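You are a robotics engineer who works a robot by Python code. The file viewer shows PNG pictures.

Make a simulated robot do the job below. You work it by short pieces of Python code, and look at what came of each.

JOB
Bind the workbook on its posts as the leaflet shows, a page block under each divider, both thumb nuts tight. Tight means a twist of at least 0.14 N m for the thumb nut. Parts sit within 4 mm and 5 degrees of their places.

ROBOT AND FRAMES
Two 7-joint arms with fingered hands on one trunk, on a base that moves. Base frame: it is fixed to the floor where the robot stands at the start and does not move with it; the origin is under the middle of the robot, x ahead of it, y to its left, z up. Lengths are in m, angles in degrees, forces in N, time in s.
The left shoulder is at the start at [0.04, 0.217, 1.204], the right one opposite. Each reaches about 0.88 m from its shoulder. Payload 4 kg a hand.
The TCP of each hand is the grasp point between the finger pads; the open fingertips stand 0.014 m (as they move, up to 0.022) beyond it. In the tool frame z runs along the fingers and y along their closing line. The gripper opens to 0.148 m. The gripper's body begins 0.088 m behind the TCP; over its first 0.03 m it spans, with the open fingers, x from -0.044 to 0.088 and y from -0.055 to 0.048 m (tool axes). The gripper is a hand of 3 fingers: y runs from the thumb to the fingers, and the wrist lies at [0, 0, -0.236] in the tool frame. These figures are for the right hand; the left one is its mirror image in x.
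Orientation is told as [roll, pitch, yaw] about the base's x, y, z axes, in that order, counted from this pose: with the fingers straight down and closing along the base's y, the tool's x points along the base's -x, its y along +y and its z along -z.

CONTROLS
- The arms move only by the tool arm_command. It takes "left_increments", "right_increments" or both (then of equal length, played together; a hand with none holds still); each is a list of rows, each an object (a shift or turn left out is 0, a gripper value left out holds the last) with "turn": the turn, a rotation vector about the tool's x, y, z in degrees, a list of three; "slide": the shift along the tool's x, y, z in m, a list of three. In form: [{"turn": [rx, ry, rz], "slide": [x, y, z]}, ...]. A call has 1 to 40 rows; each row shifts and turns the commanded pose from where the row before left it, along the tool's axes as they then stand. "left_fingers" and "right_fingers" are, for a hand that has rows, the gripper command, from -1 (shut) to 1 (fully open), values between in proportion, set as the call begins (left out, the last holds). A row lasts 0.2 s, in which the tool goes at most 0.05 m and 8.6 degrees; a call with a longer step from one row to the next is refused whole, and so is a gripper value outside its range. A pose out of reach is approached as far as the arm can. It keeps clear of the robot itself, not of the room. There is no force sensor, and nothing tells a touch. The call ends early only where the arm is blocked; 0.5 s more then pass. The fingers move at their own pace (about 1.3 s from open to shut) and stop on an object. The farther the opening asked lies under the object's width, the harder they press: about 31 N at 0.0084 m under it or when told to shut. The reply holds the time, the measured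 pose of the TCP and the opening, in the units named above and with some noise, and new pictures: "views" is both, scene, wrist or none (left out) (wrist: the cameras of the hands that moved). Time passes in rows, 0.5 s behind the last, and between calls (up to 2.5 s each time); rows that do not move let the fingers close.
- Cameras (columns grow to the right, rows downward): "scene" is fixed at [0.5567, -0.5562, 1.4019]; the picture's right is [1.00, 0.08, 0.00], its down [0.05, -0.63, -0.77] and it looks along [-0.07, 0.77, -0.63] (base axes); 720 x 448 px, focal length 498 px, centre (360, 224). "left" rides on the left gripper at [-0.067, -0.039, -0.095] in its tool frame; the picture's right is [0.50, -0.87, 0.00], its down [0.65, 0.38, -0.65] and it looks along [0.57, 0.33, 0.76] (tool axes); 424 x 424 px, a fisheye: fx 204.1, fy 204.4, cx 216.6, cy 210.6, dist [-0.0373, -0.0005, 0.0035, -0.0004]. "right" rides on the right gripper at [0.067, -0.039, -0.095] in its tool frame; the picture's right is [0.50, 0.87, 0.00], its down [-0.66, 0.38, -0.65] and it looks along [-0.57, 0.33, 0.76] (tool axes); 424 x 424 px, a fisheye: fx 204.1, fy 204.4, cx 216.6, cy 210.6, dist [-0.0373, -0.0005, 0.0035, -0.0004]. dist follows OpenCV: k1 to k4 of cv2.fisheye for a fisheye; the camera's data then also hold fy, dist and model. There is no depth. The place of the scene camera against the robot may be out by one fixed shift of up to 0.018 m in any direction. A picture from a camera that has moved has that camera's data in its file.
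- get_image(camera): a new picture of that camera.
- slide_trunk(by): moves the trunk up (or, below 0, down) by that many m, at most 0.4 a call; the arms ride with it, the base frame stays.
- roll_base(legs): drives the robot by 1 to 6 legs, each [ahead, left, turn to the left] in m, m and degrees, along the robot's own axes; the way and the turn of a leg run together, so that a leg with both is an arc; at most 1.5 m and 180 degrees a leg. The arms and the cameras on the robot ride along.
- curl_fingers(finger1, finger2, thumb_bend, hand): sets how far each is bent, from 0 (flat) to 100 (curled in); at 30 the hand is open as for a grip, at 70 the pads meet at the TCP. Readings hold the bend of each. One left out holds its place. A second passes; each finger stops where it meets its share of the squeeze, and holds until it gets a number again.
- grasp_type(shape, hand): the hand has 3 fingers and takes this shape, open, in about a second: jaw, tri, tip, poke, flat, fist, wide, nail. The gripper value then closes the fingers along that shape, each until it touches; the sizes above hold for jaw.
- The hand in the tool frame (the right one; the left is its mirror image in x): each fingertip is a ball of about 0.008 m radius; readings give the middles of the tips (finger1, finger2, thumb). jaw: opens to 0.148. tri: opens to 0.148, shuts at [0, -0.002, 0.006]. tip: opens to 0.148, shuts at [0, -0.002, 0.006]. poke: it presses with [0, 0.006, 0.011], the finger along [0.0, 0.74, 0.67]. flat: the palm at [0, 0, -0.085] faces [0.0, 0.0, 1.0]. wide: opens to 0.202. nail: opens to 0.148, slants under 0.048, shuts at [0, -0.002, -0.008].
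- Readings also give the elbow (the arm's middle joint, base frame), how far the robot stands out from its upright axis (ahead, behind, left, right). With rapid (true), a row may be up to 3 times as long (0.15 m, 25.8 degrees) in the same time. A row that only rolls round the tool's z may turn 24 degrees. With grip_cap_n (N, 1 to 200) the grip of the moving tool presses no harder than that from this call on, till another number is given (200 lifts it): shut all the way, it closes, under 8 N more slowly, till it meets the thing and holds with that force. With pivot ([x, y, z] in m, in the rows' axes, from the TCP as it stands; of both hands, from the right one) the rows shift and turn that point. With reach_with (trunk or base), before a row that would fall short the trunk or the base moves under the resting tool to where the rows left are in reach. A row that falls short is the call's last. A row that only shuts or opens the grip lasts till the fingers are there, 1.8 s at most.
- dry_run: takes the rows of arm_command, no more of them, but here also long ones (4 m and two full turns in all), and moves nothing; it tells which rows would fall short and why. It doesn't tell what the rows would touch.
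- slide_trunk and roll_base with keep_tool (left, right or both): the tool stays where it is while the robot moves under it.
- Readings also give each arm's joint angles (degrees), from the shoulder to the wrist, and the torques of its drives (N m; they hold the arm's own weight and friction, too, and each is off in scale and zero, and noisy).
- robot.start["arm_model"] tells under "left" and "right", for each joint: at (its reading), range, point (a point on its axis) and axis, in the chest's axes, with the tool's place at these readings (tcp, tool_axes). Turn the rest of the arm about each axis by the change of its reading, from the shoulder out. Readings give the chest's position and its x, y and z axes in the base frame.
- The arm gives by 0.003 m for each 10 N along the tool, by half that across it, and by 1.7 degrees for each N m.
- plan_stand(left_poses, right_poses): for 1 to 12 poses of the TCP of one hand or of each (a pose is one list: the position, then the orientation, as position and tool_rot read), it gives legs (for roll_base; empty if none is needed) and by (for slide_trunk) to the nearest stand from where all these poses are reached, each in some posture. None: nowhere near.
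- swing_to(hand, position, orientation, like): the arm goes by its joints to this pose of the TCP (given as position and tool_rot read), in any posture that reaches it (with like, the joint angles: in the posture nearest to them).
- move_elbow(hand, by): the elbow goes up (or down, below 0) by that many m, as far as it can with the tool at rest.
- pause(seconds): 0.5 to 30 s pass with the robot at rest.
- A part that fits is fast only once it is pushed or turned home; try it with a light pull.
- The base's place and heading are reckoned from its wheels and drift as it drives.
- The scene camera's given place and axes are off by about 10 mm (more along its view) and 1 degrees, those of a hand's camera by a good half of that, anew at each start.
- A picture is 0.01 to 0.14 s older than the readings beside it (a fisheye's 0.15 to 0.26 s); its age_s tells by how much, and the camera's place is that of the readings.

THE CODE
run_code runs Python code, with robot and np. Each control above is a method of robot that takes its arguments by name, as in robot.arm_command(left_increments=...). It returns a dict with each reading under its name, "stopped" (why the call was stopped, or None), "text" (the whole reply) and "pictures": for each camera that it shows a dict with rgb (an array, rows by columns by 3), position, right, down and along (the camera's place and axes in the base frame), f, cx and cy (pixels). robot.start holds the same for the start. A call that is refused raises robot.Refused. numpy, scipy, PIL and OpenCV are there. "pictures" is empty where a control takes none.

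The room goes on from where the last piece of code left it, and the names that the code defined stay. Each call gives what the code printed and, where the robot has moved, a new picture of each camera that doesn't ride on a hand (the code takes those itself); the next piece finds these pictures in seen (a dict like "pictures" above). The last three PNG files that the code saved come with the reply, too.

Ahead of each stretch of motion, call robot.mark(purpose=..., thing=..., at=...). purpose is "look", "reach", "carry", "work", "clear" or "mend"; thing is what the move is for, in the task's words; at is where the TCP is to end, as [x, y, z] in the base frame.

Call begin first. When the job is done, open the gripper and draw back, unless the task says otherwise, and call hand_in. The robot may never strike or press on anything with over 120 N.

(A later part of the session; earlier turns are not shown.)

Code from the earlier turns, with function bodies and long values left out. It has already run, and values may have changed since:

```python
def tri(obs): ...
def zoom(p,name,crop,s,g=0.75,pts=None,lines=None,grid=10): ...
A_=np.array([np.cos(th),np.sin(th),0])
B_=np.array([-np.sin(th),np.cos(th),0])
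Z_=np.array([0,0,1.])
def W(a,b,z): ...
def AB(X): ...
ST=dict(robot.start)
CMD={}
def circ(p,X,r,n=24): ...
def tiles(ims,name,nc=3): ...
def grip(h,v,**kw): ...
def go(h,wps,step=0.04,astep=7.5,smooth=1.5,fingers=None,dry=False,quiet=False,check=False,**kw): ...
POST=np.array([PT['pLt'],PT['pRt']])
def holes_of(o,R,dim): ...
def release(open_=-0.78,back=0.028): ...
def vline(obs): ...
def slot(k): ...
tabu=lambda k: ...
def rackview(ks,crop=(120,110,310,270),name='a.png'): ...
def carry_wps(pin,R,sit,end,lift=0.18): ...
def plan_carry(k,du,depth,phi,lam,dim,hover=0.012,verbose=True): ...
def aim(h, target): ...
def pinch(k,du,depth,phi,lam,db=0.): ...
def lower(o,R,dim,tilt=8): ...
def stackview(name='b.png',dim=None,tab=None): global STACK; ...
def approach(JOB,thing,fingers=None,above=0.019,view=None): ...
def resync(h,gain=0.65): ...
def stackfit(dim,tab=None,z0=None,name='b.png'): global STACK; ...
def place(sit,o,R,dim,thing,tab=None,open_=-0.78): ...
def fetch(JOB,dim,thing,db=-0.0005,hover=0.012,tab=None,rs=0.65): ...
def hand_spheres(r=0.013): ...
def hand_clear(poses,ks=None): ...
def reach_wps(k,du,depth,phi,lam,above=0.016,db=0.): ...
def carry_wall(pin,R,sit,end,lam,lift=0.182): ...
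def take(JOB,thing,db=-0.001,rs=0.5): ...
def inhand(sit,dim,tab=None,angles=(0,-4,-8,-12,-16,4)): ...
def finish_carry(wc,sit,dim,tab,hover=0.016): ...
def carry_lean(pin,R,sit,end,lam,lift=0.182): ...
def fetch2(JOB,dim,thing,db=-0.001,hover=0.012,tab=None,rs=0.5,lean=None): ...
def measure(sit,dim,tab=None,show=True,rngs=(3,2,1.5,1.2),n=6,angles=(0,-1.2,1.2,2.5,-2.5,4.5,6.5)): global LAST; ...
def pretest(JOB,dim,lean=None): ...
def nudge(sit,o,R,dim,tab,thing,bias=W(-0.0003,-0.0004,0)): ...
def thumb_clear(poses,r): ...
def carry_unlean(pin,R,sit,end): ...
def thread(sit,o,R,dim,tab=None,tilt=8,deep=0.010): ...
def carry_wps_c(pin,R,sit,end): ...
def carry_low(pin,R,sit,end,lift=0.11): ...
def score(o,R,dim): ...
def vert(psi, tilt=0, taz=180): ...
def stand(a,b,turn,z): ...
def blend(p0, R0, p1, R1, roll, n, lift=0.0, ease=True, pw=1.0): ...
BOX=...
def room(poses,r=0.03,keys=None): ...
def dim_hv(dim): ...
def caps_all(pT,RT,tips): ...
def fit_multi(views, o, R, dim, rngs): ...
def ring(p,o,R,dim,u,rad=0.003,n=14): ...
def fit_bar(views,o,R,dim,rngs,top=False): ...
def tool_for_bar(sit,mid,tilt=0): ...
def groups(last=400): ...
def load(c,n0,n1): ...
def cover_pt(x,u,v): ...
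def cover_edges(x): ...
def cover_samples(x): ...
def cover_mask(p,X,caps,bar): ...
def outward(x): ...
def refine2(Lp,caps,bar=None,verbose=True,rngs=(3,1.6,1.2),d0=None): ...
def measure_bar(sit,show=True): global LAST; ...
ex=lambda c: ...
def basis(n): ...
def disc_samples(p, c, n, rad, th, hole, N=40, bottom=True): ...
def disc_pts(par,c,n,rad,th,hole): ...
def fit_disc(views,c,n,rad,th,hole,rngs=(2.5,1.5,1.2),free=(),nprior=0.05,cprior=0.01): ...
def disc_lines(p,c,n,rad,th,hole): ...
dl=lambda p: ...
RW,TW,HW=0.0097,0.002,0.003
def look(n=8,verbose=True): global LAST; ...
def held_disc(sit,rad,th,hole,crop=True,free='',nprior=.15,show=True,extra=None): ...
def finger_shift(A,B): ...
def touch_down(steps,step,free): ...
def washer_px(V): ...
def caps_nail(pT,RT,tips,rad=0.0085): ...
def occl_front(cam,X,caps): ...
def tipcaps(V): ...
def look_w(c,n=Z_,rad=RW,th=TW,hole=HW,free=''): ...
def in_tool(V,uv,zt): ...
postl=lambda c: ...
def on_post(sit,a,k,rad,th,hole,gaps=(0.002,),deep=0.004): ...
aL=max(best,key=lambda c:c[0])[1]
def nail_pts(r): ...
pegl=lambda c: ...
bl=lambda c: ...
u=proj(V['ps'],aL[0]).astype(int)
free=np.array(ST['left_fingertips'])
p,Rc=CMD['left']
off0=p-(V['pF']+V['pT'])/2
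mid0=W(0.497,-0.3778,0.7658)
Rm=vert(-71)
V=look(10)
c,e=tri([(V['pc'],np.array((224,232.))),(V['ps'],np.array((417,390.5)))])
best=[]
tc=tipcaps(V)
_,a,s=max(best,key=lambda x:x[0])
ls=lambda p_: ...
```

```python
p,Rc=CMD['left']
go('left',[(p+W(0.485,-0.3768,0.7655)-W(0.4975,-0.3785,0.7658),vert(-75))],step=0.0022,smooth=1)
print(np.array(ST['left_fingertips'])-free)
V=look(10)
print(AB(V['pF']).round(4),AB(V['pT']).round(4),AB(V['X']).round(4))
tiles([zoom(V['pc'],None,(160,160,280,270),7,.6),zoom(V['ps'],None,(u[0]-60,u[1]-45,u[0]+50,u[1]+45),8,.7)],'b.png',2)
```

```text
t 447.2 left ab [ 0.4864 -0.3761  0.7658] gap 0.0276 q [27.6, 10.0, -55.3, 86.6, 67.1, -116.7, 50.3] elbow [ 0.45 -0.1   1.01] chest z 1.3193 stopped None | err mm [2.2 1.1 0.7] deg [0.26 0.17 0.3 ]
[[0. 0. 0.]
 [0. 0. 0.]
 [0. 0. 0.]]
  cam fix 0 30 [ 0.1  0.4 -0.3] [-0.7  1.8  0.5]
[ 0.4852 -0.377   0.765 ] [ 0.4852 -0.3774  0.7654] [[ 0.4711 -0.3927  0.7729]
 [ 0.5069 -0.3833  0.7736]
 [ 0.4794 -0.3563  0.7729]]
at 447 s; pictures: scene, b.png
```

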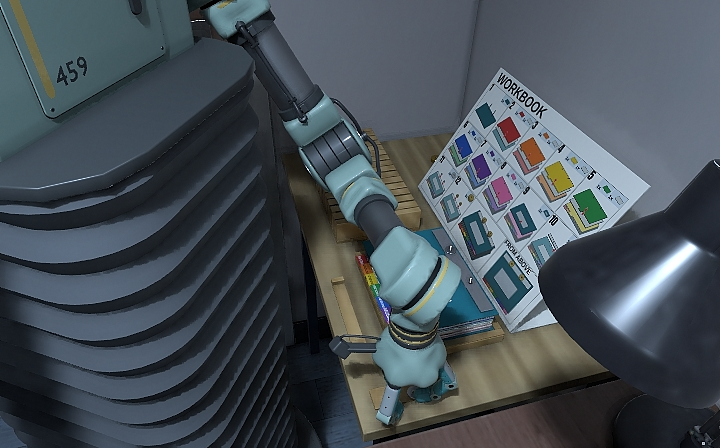

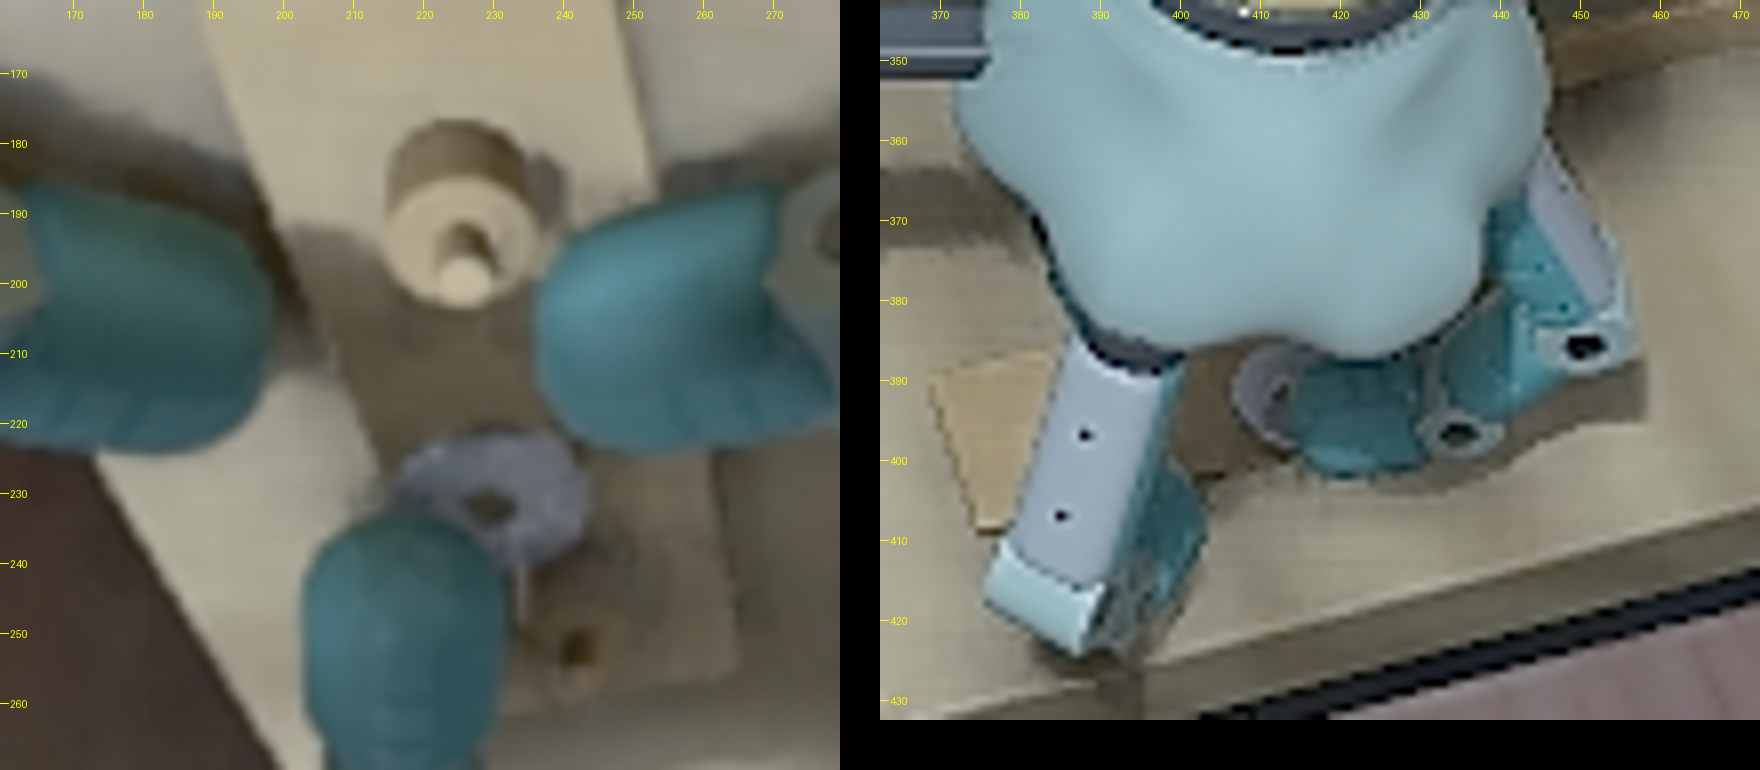

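```python
c,e=tri([(V['pc'],np.array((229.3,231.8))),(V['ps'],np.array((412.7,391.5)))]); print(AB(c),e)
tc=tipcaps(V)
a,s=fit_disc([(V['pc'],1,tc),(V['ps'],1.5,tc+V['capsS'][-3:])],c,Z_,RW,TW,HW,rngs=(3.5,2.5,1.5,1.2),free='',nprior=.3); print(AB(a[0]).round(4),AB(a[1]).round(3),s)
aF=a
ls=lambda p_:disc_lines(p_,*a)+[circ(p_,x,.008) for x in V['X']]+pegl(p_)
tiles([zoom(V['pc'],None,(190,170,270,265),8,.6,lines=ls(V['pc'])),zoom(V['ps'],None,(395,370,440,412),18,.7,lines=ls(V['ps']))],'a.png',2)
ca=AB(a[0])[:2]
for psi in range(-60,-135,-5):
    dm=[]
    for az in (psi+60,psi-60,psi+180):
        e=np.array([np.cos(np.radians(az)),np.sin(np.radians(az))])
        dm.append([min(np.linalg.norm(ca+e*r-np.array(pg)) for r in np.linspace(0.0147,0.035,12)) for pg in ((0.517,-0.367),(0.4654,-0.368))])
    print(psi,(np.array(dm).min(0)*1000).round(1))
```

```text
[ 0.5014 -0.3733  0.7664] [array([0.1, 0.1]), array([-0. ,  0.1])]
[ 0.5028 -0.3736  0.7662] [ 0.105 -0.029  0.994] [(55, 0.56), (16, 0.68)]
-60 [ 6.6 29.6]
-65 [ 7.9 31.5]
-70 [ 9.2 32.2]
-75 [10.4 30.4]
-80 [11.7 28.3]
-85 [12.9 26. ]
-90 [14.1 23.6]
-95 [15.2 20.9]
-100 [14.1 18.1]
-105 [12.9 15.1]
-110 [11.7 12.1]
-115 [10.5  9. ]
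-120 [9.2 6.1]
-125 [7.9 3.6]
-130 [6.7 2.9]
at 447 s; pictures: a.png
```

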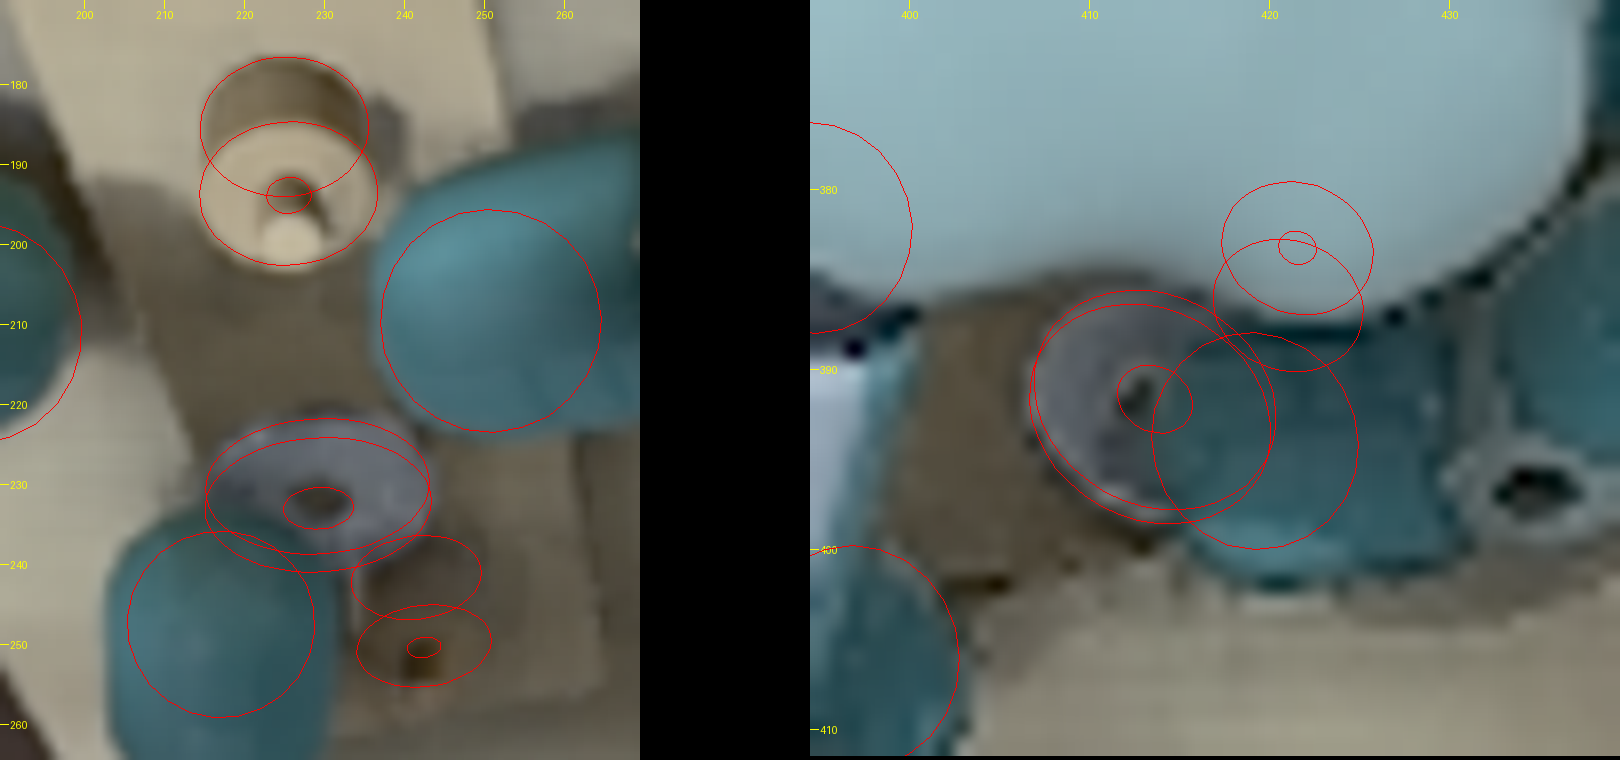

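```python
print(BOX)
cW=W(0.502,-0.3735,0.7656)
for psi in (-80,-85,-90,-94,-98):
    print(psi,[room([(cW-Z_*0.001,vert(psi))],r) for r in (0.0217,0.0195,0.015)])
```

```text
{'stack': ((0.5025, -0.3116, 0.75), (0.659, -0.092, 0.8175)), 'tabs': ((0.488, -0.307, 0.75), (0.505, -0.095, 0.815)), 'rack': ((0.455, -0.035, 0.75), (0.645, 0.31, 0.815)), 'table': ((0.415, -0.41, 0.5), (0.86, 0.33, 0.762)), 'postL': ((0.637, -0.164, 0.8), (0.643, -0.158, 0.833)), 'postR': ((0.638, -0.2435, 0.8), (0.644, -0.2375, 0.833)), 'bar': ((0.629, -0.3, 0.8), (0.652, -0.1, 0.8205)), 'tray': ((0.4935, -0.3213, 0.75), (0.68, -0.075, 0.78)), 'board': ((0.441, -0.384, 0.75), (0.541, -0.352, 0.764)), 'desk': ((0.25, -1.0, 0.5), (0.88, -0.449, 0.796))}
-80 [{'stack': 0.001, 'tabs': -0.003, 'table': 0.002, 'tray': 0.0, 'board': 0.0, 'desk': 0.028}, {'stack': 0.001, 'tabs': -0.001, 'table': 0.002, 'tray': 0.002, 'board': 0.0, 'desk': 0.03}, {'stack': 0.003, 'tabs': 0.003, 'table': 0.002, 'tray': 0.007, 'board': 0.0, 'desk': 0.032}]
-85 [{'stack': -0.004, 'tabs': -0.004, 'table': 0.002, 'tray': -0.0, 'board': 0.0, 'desk': 0.032}, {'stack': -0.004, 'tabs': -0.002, 'table': 0.002, 'tray': 0.002, 'board': 0.0, 'desk': 0.034}, {'stack': -0.0, 'tabs': 0.003, 'table': 0.002, 'tray': 0.006, 'board': 0.0, 'desk': 0.036}]
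-90 [{'stack': -0.009, 'tabs': -0.004, 'table': 0.002, 'tray': -0.0, 'board': 0.0, 'desk': 0.037}, {'stack': -0.007, 'tabs': -0.002, 'table': 0.002, 'tray': 0.002, 'board': 0.0, 'desk': 0.038}, {'stack': -0.002, 'tabs': 0.003, 'table': 0.002, 'tray': 0.006, 'board': 0.0, 'desk': 0.04}]
-94 [{'stack': -0.009, 'tabs': -0.004, 'table': 0.002, 'tray': -0.0, 'board': 0.0, 'desk': 0.033}, {'stack': -0.006, 'tabs': -0.002, 'table': 0.002, 'tray': 0.002, 'board': 0.0, 'desk': 0.034}, {'stack': -0.002, 'tabs': 0.003, 'table': 0.002, 'tray': 0.006, 'board': 0.0, 'desk': 0.037}]
-98 [{'stack': -0.008, 'tabs': -0.002, 'table': 0.002, 'tray': -0.0, 'board': 0.0, 'desk': 0.03}, {'stack': -0.006, 'tabs': -0.0, 'table': 0.002, 'tray': 0.002, 'board': 0.0, 'desk': 0.031}, {'stack': -0.002, 'tabs': 0.004, 'table': 0.002, 'tray': 0.007, 'board': 0.0, 'desk': 0.034}]
at 447 s; pictures: none, as the robot has not moved
```

```python
T0=W(0.5005,-0.3767,0.7678); R3_=vert(-80.5)
print(room([(T0-Z_*0.003,R3_)],0.020))
robot.mark(purpose='mend',thing='washer lying on the board',at=(T0-Z_*0.003).tolist())
p,Rc=CMD['left']; off0=p-(V['pF']+V['pT'])/2; print(AB(off0)*1000)
go('left',[(p+Z_*0.0025+A_*0.002,Rc),(T0+off0*0.5,R3_)],step=0.005,smooth=1,fingers=-0.675)
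V=look(10); tc=tipcaps(V)
a,s=fit_disc([(V['pc'],1,tc),(V['ps'],1.5,tc+V['capsS'][-3:])],aF[0],Z_,RW,TW,HW,rngs=(3.5,2.5,1.5,1.2),free='',nprior=.1); print(AB(a[0]).round(4),AB(a[1]).round(3),s)
print(AB(V['pF']).round(4),AB(V['pT']).round(4),AB(V['X']).round(4),ST['left_fingertips'])
ls=lambda p_:disc_lines(p_,*a)+[circ(p_,x,.008) for x in V['X']]+pegl(p_)
tiles([zoom(V['pc'],None,(165,165,275,265),7,.6,lines=ls(V['pc'])),zoom(V['ps'],None,(370,335,460,425),8,.7,lines=ls(V['ps']))],'a.png',2)
tiles([zoom(V['pc'],None,(200,100,424,324),4,.6)],'b.png',1)
```

```text
{'stack': 0.003, 'tabs': 0.002, 'table': 0.002, 'tray': 0.005, 'board': 0.0, 'desk': 0.027}
[-1.0138 -0.0375 -0.0305]
t 448.8 left ab [ 0.5013 -0.3767  0.7668] gap 0.0228 q [29.3, 11.0, -55.7, 85.5, 68.1, -115.4, 43.3] elbow [ 0.47 -0.1   1.01] chest z 1.3193 stopped None | err mm [ 1.3  0.  -1. ] deg [ 0.21 -0.07  0.1 ]
  cam fix 0 26 [-0.1  0.8 -0.1] [-0.8  0.7  1.3]
[ 0.5028 -0.3727  0.7653] [ 0.049 -0.023  0.999] [(55, 0.64), (15, 0.75)]
[ 0.5001 -0.3752  0.7668] [ 0.5002 -0.376   0.7669] [[ 0.4848 -0.3876  0.775 ]
 [ 0.519  -0.3824  0.775 ]
 [ 0.4968 -0.3556  0.7748]] [[-0.0172, 0.0096, -0.0082], [0.0174, 0.0103, -0.0083], [0.0001, -0.0199, -0.008]]
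at 449 s; pictures: scene, a.png, b.png
```

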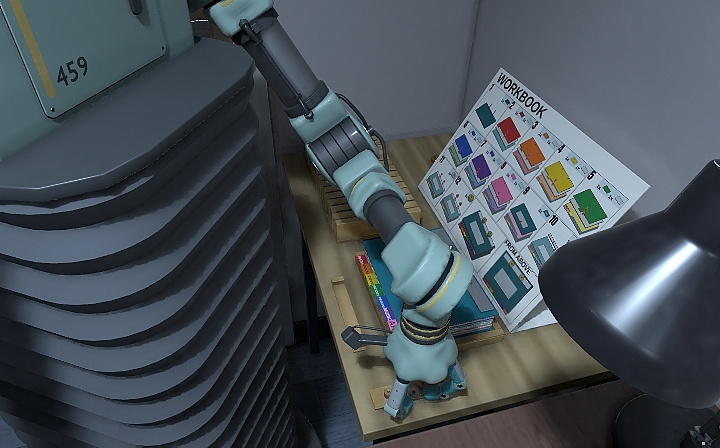

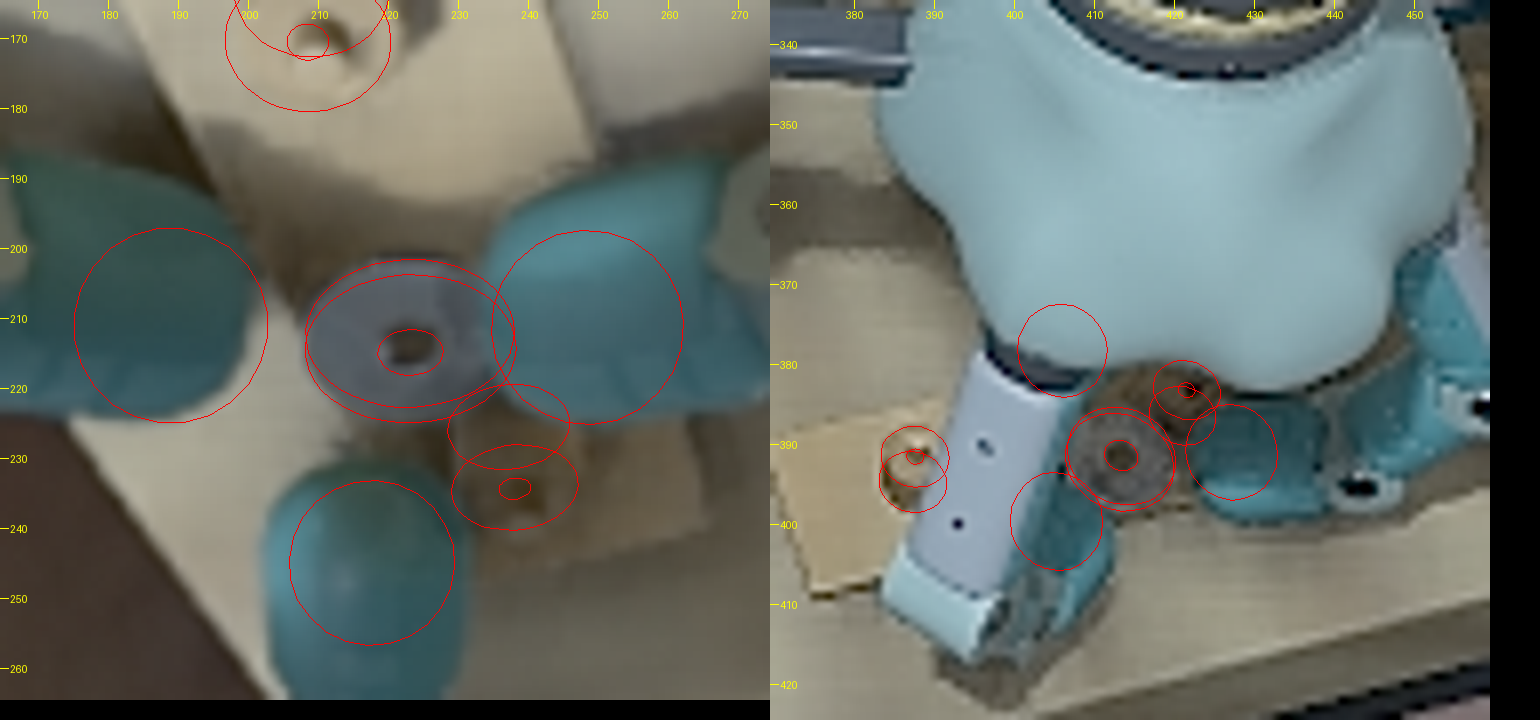

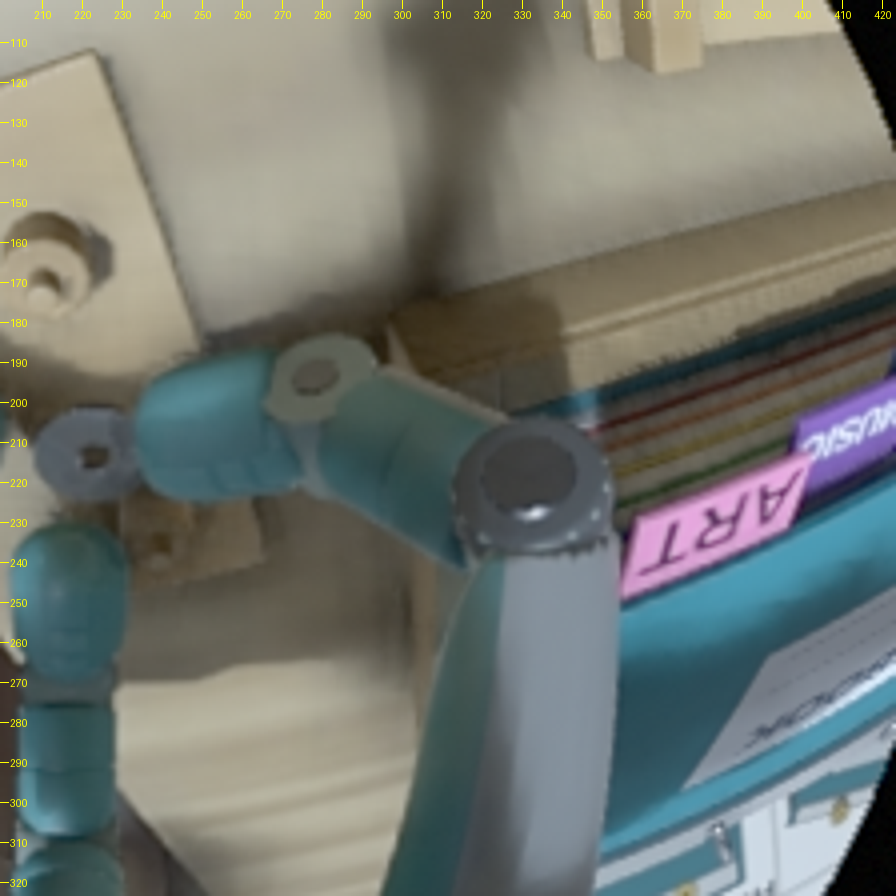

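```python
robot.mark(purpose='reach',thing='washer',at=W(0.5003,-0.3767,0.764).tolist())
p,Rc=CMD['left']
go('left',[(p+A_*0.0003-B_*0.0011-Z_*0.001,Rc),(p+A_*0.0003-B_*0.0012-Z_*0.0029,Rc)],step=0.002,smooth=1)
grip('left',-1,grip_cap_n=5)
V=look(10); tc=tipcaps(V)
c=V['pF']-Z_*(-0.001)
a,s=fit_disc([(V['pc'],1,tc),(V['ps'],1.5,tc+V['capsS'][-3:])],c,Z_,RW,TW,HW,rngs=(3.5,2.5,1.5,1.2),free='',nprior=.2); print(AB(a[0]).round(4),AB(a[1]).round(3),s)
print(AB(V['pF']).round(4),AB(V['pT']).round(4),AB(V['X']).round(4),ST['left_fingertips'])
ls=lambda p_:disc_lines(p_,*a)+[circ(p_,x,.008) for x in V['X']]+pegl(p_)
tiles([zoom(V['pc'],None,(175,175,265,255),9,.6,lines=ls(V['pc'])),zoom(V['ps'],None,(385,365,440,415),14,.7,lines=ls(V['ps']))],'a.png',2)
tiles([zoom(V['pc'],None,(175,175,265,255),9,.6),zoom(V['ps'],None,(385,365,440,415),14,.7)],'b.png',2)
```

```text
t 449.7 left ab [ 0.5011 -0.3781  0.7656] gap 0.0228 q [29.3, 10.6, -55.8, 84.5, 67.5, -114.4, 42.5] elbow [ 0.46 -0.1   1.01] chest z 1.3193 stopped None | err mm [ 0.8 -0.2  0.7] deg [0.2  0.03 0.  ]
t 450.8 left ab [ 0.5014 -0.3781  0.7653] gap 0.0134 q [29.4, 10.6, -55.8, 84.4, 67.4, -114.3, 42.4] elbow [ 0.46 -0.1   1.01] chest z 1.3193 stopped None | err mm [ 1.1 -0.2  0.4] deg [0.2  0.03 0.  ]
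   tips [[-0.0134, 0.0071, -0.008], [0.0134, 0.0073, -0.0079], [-0.0002, -0.0142, -0.0081]] [71.0, 72.0, 60.0] tq [11.85, -3.38, 5.22, 4.79, -0.26, 0.04, 0.02]
  cam fix 0 24 [ 0.3 -0.   0. ] [-0.4  0.6  0. ]
[ 0.4981 -0.3782  0.7675] [0.184 0.181 0.966] [(39, 0.47), (10, 0.53)]
[ 0.4996 -0.3788  0.7645] [ 0.4994 -0.3787  0.7645] [[ 0.4876 -0.3881  0.7725]
 [ 0.5141 -0.3838  0.7724]
 [ 0.4971 -0.3649  0.7727]] [[-0.0134, 0.0071, -0.008], [0.0134, 0.0073, -0.0079], [-0.0002, -0.0142, -0.0081]]
at 451 s; pictures: scene, a.png, b.png
```

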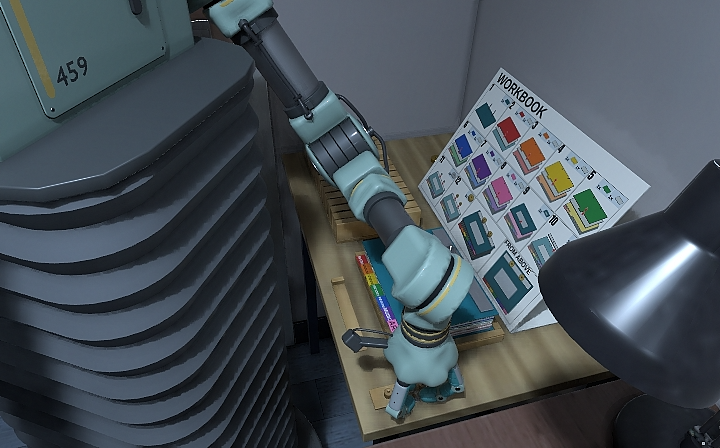

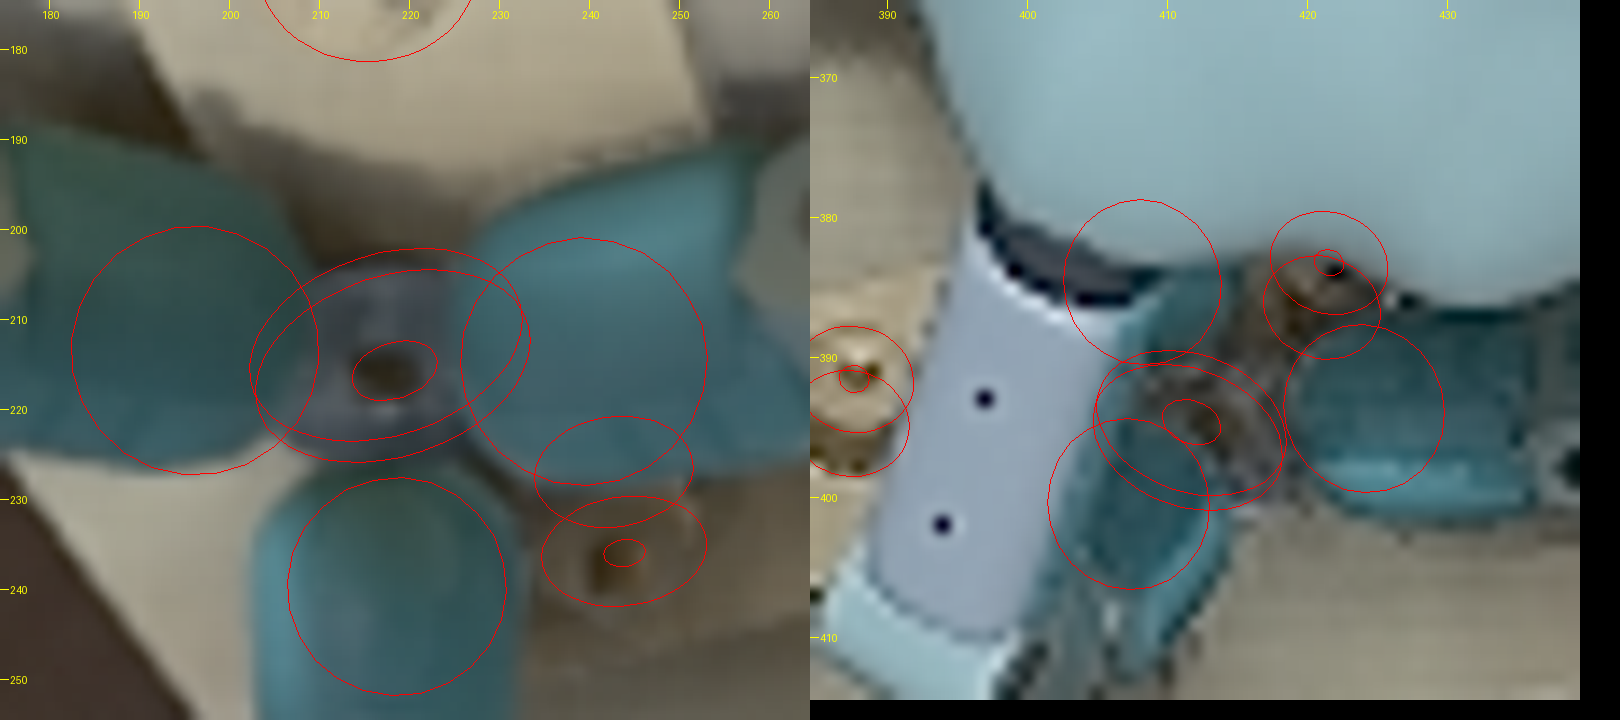

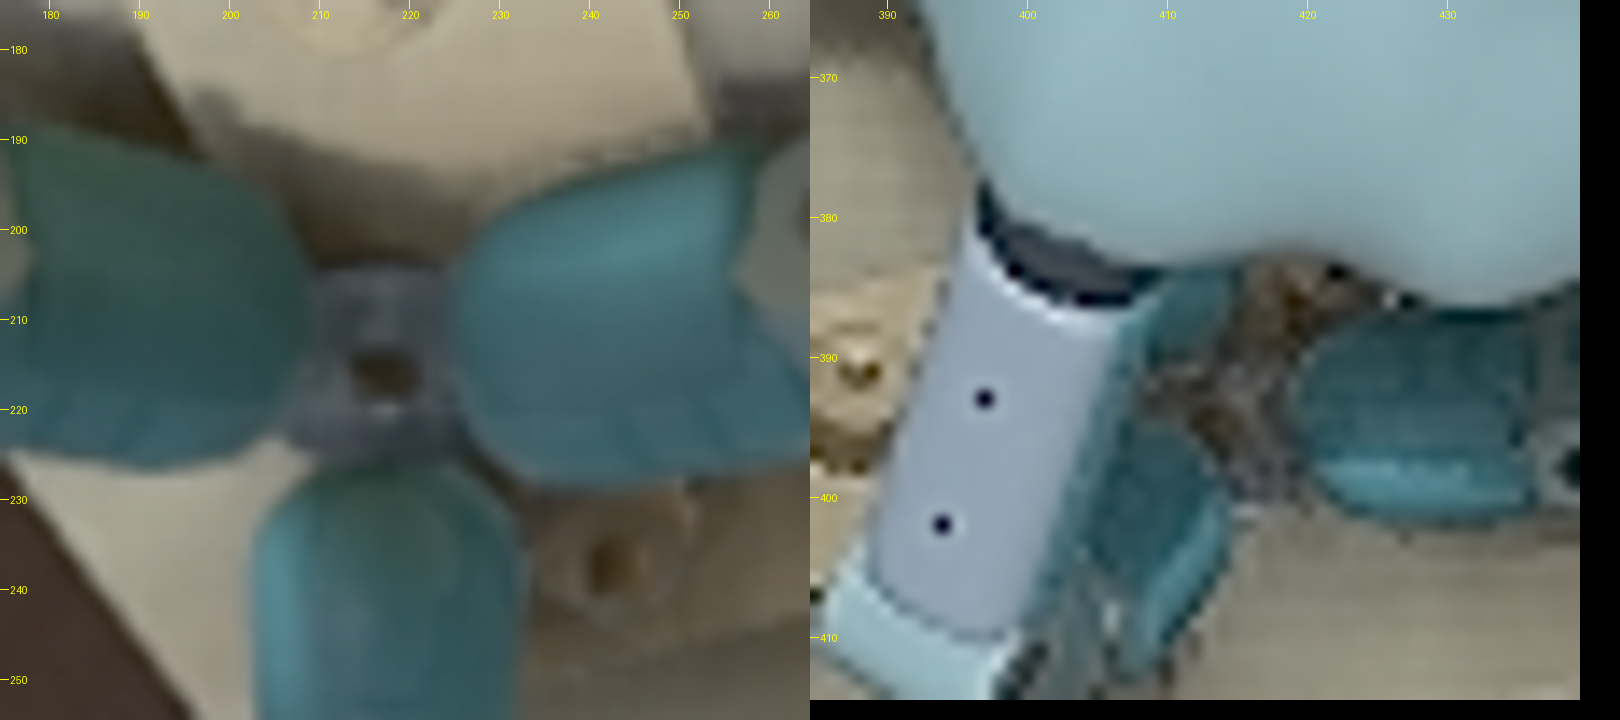

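```python
robot.mark(purpose='carry',thing='washer',at=(POST[1]-Z_*0.0095).tolist())
p,Rc=CMD['left']
go('left',[(p+Z_*0.005,Rc,0.0025),(p+Z_*0.016-B_*0.001,Rc,0.006)],smooth=1)
V=look(10); print(ST['left_fingertips'])
tiles([zoom(V['pc'],None,(175,175,265,255),9,.6),zoom(V['ps'],None,(385,360,440,410),14,.7)],'b.png',2)
```

```text
t 452.5 left ab [ 0.5014 -0.3795  0.781 ] gap 0.0 q [30.0, 11.0, -55.4, 87.3, 70.4, -118.5, 45.7] elbow [ 0.46 -0.1   1.02] chest z 1.3193 stopped None | err mm [ 1.1 -0.5  0.1] deg [ 0.21 -0.07  0.  ]
  cam fix 0 28 [ 0.1 -0.  -0.2] [-0.4  0.6  0. ]
[[-0.0063, 0.0031, -0.0074], [0.0067, 0.0035, -0.0078], [0.0003, -0.0071, -0.0082]]
at 452 s; pictures: scene, b.png
```

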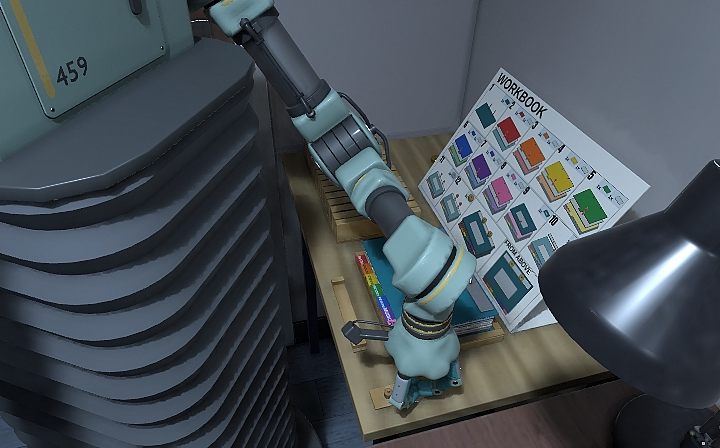

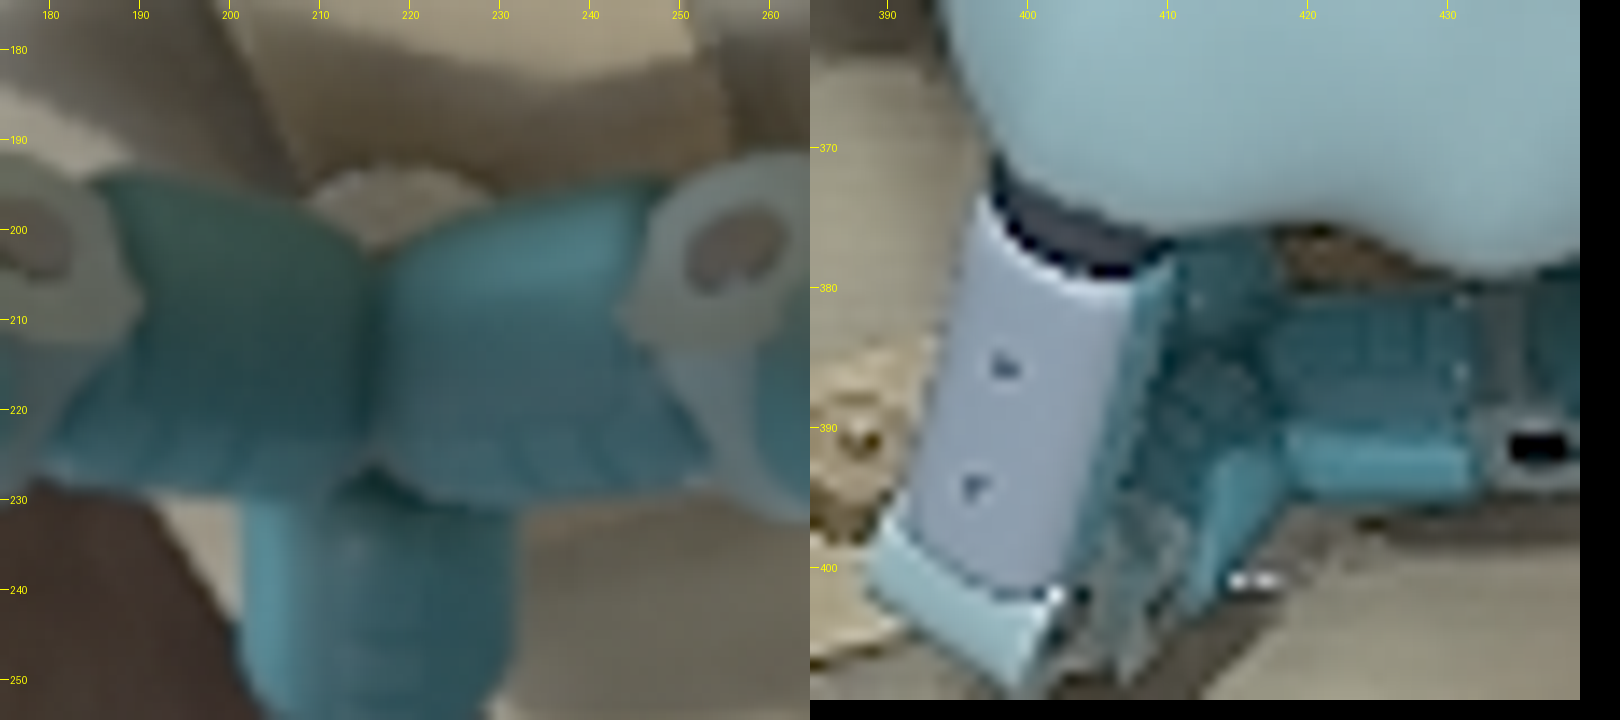

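```python
import linecache,re
ks=sorted([k for k in linecache.cache if re.fullmatch(r'code\d+',k)],key=lambda k:int(k[4:]))
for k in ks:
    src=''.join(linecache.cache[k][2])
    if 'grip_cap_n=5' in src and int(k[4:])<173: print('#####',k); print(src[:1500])
cW=W(0.4996,-0.3788,0.7658)
ls=lambda p_:disc_lines(p_,cW,Z_,RW,TW,HW)+pegl(p_)
tiles([zoom(V['pc'],None,(175,165,265,245),9,.6,lines=ls(V['pc'])),zoom(V['ps'],None,(385,360,440,410),14,.7,lines=ls(V['ps']))],'b.png',2)
```

```text
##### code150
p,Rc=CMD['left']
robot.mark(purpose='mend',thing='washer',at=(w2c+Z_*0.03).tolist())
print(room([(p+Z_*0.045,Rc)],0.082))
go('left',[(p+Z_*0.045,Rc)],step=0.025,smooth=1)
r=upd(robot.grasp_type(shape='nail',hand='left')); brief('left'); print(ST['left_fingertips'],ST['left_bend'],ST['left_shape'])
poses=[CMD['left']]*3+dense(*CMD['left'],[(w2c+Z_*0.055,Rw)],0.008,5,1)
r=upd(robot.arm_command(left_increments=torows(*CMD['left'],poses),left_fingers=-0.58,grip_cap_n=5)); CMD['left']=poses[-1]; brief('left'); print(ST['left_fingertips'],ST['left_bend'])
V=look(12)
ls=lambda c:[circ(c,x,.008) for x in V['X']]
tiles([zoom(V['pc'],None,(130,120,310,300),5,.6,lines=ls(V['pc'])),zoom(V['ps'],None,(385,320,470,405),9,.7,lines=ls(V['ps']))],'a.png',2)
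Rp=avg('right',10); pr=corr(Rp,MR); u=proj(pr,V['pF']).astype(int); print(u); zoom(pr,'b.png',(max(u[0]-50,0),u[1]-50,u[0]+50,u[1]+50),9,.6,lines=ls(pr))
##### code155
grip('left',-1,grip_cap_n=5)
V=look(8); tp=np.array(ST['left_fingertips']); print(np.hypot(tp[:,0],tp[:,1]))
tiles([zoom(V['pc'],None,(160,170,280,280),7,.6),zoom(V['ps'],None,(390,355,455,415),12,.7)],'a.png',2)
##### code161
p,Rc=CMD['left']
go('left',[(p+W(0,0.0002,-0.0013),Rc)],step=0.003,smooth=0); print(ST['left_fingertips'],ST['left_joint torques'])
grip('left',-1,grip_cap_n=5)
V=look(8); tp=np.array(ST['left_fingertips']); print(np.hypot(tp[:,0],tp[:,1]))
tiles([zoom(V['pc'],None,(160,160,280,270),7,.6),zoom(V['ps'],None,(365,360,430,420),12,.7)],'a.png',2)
at 452 s; pictures: b.png
```

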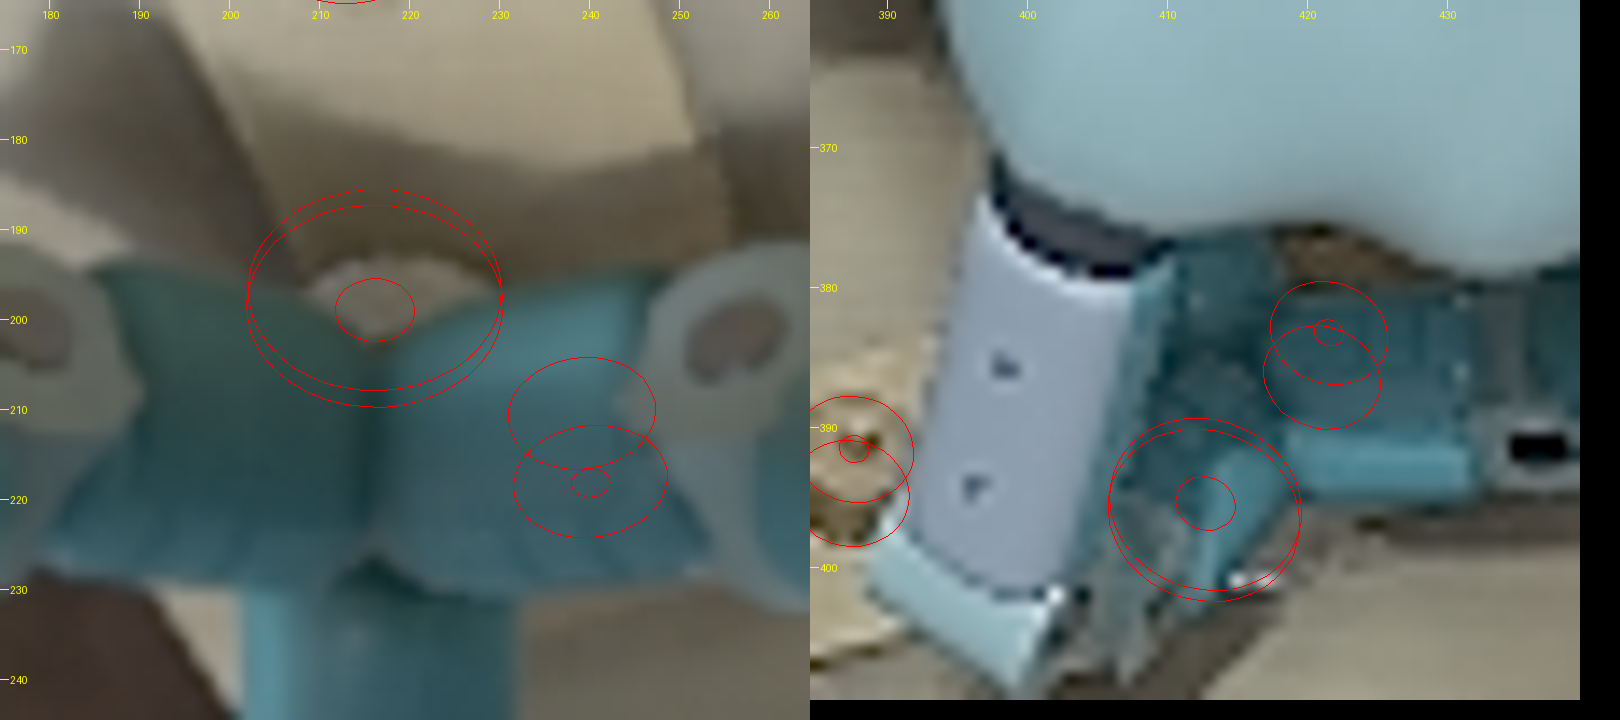

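```python
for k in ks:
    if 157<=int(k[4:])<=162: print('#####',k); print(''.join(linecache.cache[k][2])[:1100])
robot.mark(purpose='mend',thing='washer left on the board',at=W(0.503,-0.379,0.764).tolist())
grip('left',-0.65)
V=look(12); tc=tipcaps(V)
cand=[]
for c in (W(0.504,-0.379,0.7658),W(0.502,-0.379,0.7658),W(0.506,-0.378,0.7658)):
    a,s=fit_disc([(V['pc'],1,tc),(V['ps'],1.5,tc+V['capsS'][-3:])],c,Z_,RW,TW,HW,rngs=(3.5,2.5,1.5,1.2),free='',nprior=.2); print(AB(a[0]).round(4),AB(a[1]).round(3),s)
print(AB(V['pF']).round(4),AB(V['pT']).round(4),AB(V['X']).round(4),ST['left_fingertips'])
ls=lambda p_:disc_lines(p_,*a)+[circ(p_,x,.008) for x in V['X']]+pegl(p_)
tiles([zoom(V['pc'],None,(175,165,265,245),9,.6,lines=ls(V['pc'])),zoom(V['ps'],None,(385,365,440,415),14,.7,lines=ls(V['ps']))],'a.png',2)
tiles([zoom(V['pc'],None,(175,165,265,245),9,.6),zoom(V['ps'],None,(385,365,440,415),14,.7)],'b.png',2)
```

```text
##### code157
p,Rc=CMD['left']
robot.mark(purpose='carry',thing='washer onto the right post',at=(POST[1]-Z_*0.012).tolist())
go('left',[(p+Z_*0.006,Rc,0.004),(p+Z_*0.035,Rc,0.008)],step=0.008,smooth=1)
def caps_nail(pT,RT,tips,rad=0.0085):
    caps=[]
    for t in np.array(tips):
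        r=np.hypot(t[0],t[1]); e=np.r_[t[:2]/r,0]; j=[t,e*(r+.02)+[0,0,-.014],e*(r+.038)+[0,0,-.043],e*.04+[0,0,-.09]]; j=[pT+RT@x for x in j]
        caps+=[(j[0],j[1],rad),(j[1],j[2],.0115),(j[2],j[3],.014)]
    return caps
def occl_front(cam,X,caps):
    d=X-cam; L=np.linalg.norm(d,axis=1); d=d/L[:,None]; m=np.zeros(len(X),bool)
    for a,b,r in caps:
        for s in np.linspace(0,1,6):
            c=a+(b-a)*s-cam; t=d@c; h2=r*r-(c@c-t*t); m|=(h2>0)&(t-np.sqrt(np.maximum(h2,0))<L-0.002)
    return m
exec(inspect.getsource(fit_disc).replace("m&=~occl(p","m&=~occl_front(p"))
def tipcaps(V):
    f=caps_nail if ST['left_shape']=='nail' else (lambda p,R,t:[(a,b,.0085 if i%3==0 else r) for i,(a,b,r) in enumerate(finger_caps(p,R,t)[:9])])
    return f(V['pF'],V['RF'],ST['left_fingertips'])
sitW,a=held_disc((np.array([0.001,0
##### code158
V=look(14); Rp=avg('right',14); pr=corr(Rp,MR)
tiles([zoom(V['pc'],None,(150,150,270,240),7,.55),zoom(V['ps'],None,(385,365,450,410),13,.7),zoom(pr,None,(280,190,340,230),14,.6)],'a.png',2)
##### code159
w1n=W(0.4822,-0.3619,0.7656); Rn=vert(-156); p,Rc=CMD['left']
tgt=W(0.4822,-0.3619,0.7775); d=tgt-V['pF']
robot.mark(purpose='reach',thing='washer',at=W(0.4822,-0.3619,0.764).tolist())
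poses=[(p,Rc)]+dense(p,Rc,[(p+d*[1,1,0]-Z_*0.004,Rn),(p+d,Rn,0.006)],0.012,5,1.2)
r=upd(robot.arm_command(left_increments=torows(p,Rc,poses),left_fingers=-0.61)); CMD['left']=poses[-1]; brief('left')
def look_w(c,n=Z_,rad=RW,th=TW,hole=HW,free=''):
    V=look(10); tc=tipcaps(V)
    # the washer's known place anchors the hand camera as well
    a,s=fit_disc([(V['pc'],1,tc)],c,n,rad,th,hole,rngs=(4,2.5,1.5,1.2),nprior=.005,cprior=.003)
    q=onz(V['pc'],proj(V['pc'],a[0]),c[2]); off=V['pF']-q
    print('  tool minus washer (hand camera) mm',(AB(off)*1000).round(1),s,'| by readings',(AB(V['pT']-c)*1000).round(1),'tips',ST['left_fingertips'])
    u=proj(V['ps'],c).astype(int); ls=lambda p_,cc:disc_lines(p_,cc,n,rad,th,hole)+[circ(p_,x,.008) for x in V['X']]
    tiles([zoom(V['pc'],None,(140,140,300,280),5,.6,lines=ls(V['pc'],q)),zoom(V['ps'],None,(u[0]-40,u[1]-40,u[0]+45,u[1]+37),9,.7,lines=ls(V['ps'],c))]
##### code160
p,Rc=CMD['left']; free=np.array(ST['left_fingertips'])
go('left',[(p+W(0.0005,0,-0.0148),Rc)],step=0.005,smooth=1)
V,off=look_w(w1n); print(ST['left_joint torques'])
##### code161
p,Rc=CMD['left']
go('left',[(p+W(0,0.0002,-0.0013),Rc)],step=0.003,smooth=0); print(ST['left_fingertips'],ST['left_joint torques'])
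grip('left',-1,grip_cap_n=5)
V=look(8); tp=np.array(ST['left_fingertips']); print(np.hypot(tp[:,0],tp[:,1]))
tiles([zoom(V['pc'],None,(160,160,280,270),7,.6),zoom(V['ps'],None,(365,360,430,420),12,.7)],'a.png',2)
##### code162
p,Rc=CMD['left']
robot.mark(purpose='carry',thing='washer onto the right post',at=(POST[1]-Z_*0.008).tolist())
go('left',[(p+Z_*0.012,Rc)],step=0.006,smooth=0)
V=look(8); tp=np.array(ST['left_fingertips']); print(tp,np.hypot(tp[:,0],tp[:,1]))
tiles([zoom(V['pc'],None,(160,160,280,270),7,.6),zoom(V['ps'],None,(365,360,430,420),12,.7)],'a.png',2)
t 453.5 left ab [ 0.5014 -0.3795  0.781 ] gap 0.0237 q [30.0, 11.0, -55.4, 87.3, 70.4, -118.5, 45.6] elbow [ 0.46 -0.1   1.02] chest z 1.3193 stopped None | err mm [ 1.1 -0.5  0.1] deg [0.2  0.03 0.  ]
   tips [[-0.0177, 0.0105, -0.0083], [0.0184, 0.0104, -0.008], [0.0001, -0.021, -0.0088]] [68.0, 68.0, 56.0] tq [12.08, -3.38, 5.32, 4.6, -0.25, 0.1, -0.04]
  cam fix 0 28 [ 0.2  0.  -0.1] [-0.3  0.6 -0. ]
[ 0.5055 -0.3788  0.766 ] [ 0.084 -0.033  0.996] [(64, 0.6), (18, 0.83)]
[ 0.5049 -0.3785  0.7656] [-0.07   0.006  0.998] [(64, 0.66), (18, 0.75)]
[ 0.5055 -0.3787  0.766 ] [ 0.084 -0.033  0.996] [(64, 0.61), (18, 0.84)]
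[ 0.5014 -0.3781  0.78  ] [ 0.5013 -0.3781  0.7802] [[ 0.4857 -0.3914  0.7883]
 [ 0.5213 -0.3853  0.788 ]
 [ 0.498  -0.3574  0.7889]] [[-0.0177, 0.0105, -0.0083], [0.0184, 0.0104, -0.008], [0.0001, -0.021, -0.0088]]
at 453 s; pictures: scene, a.png, b.png
```

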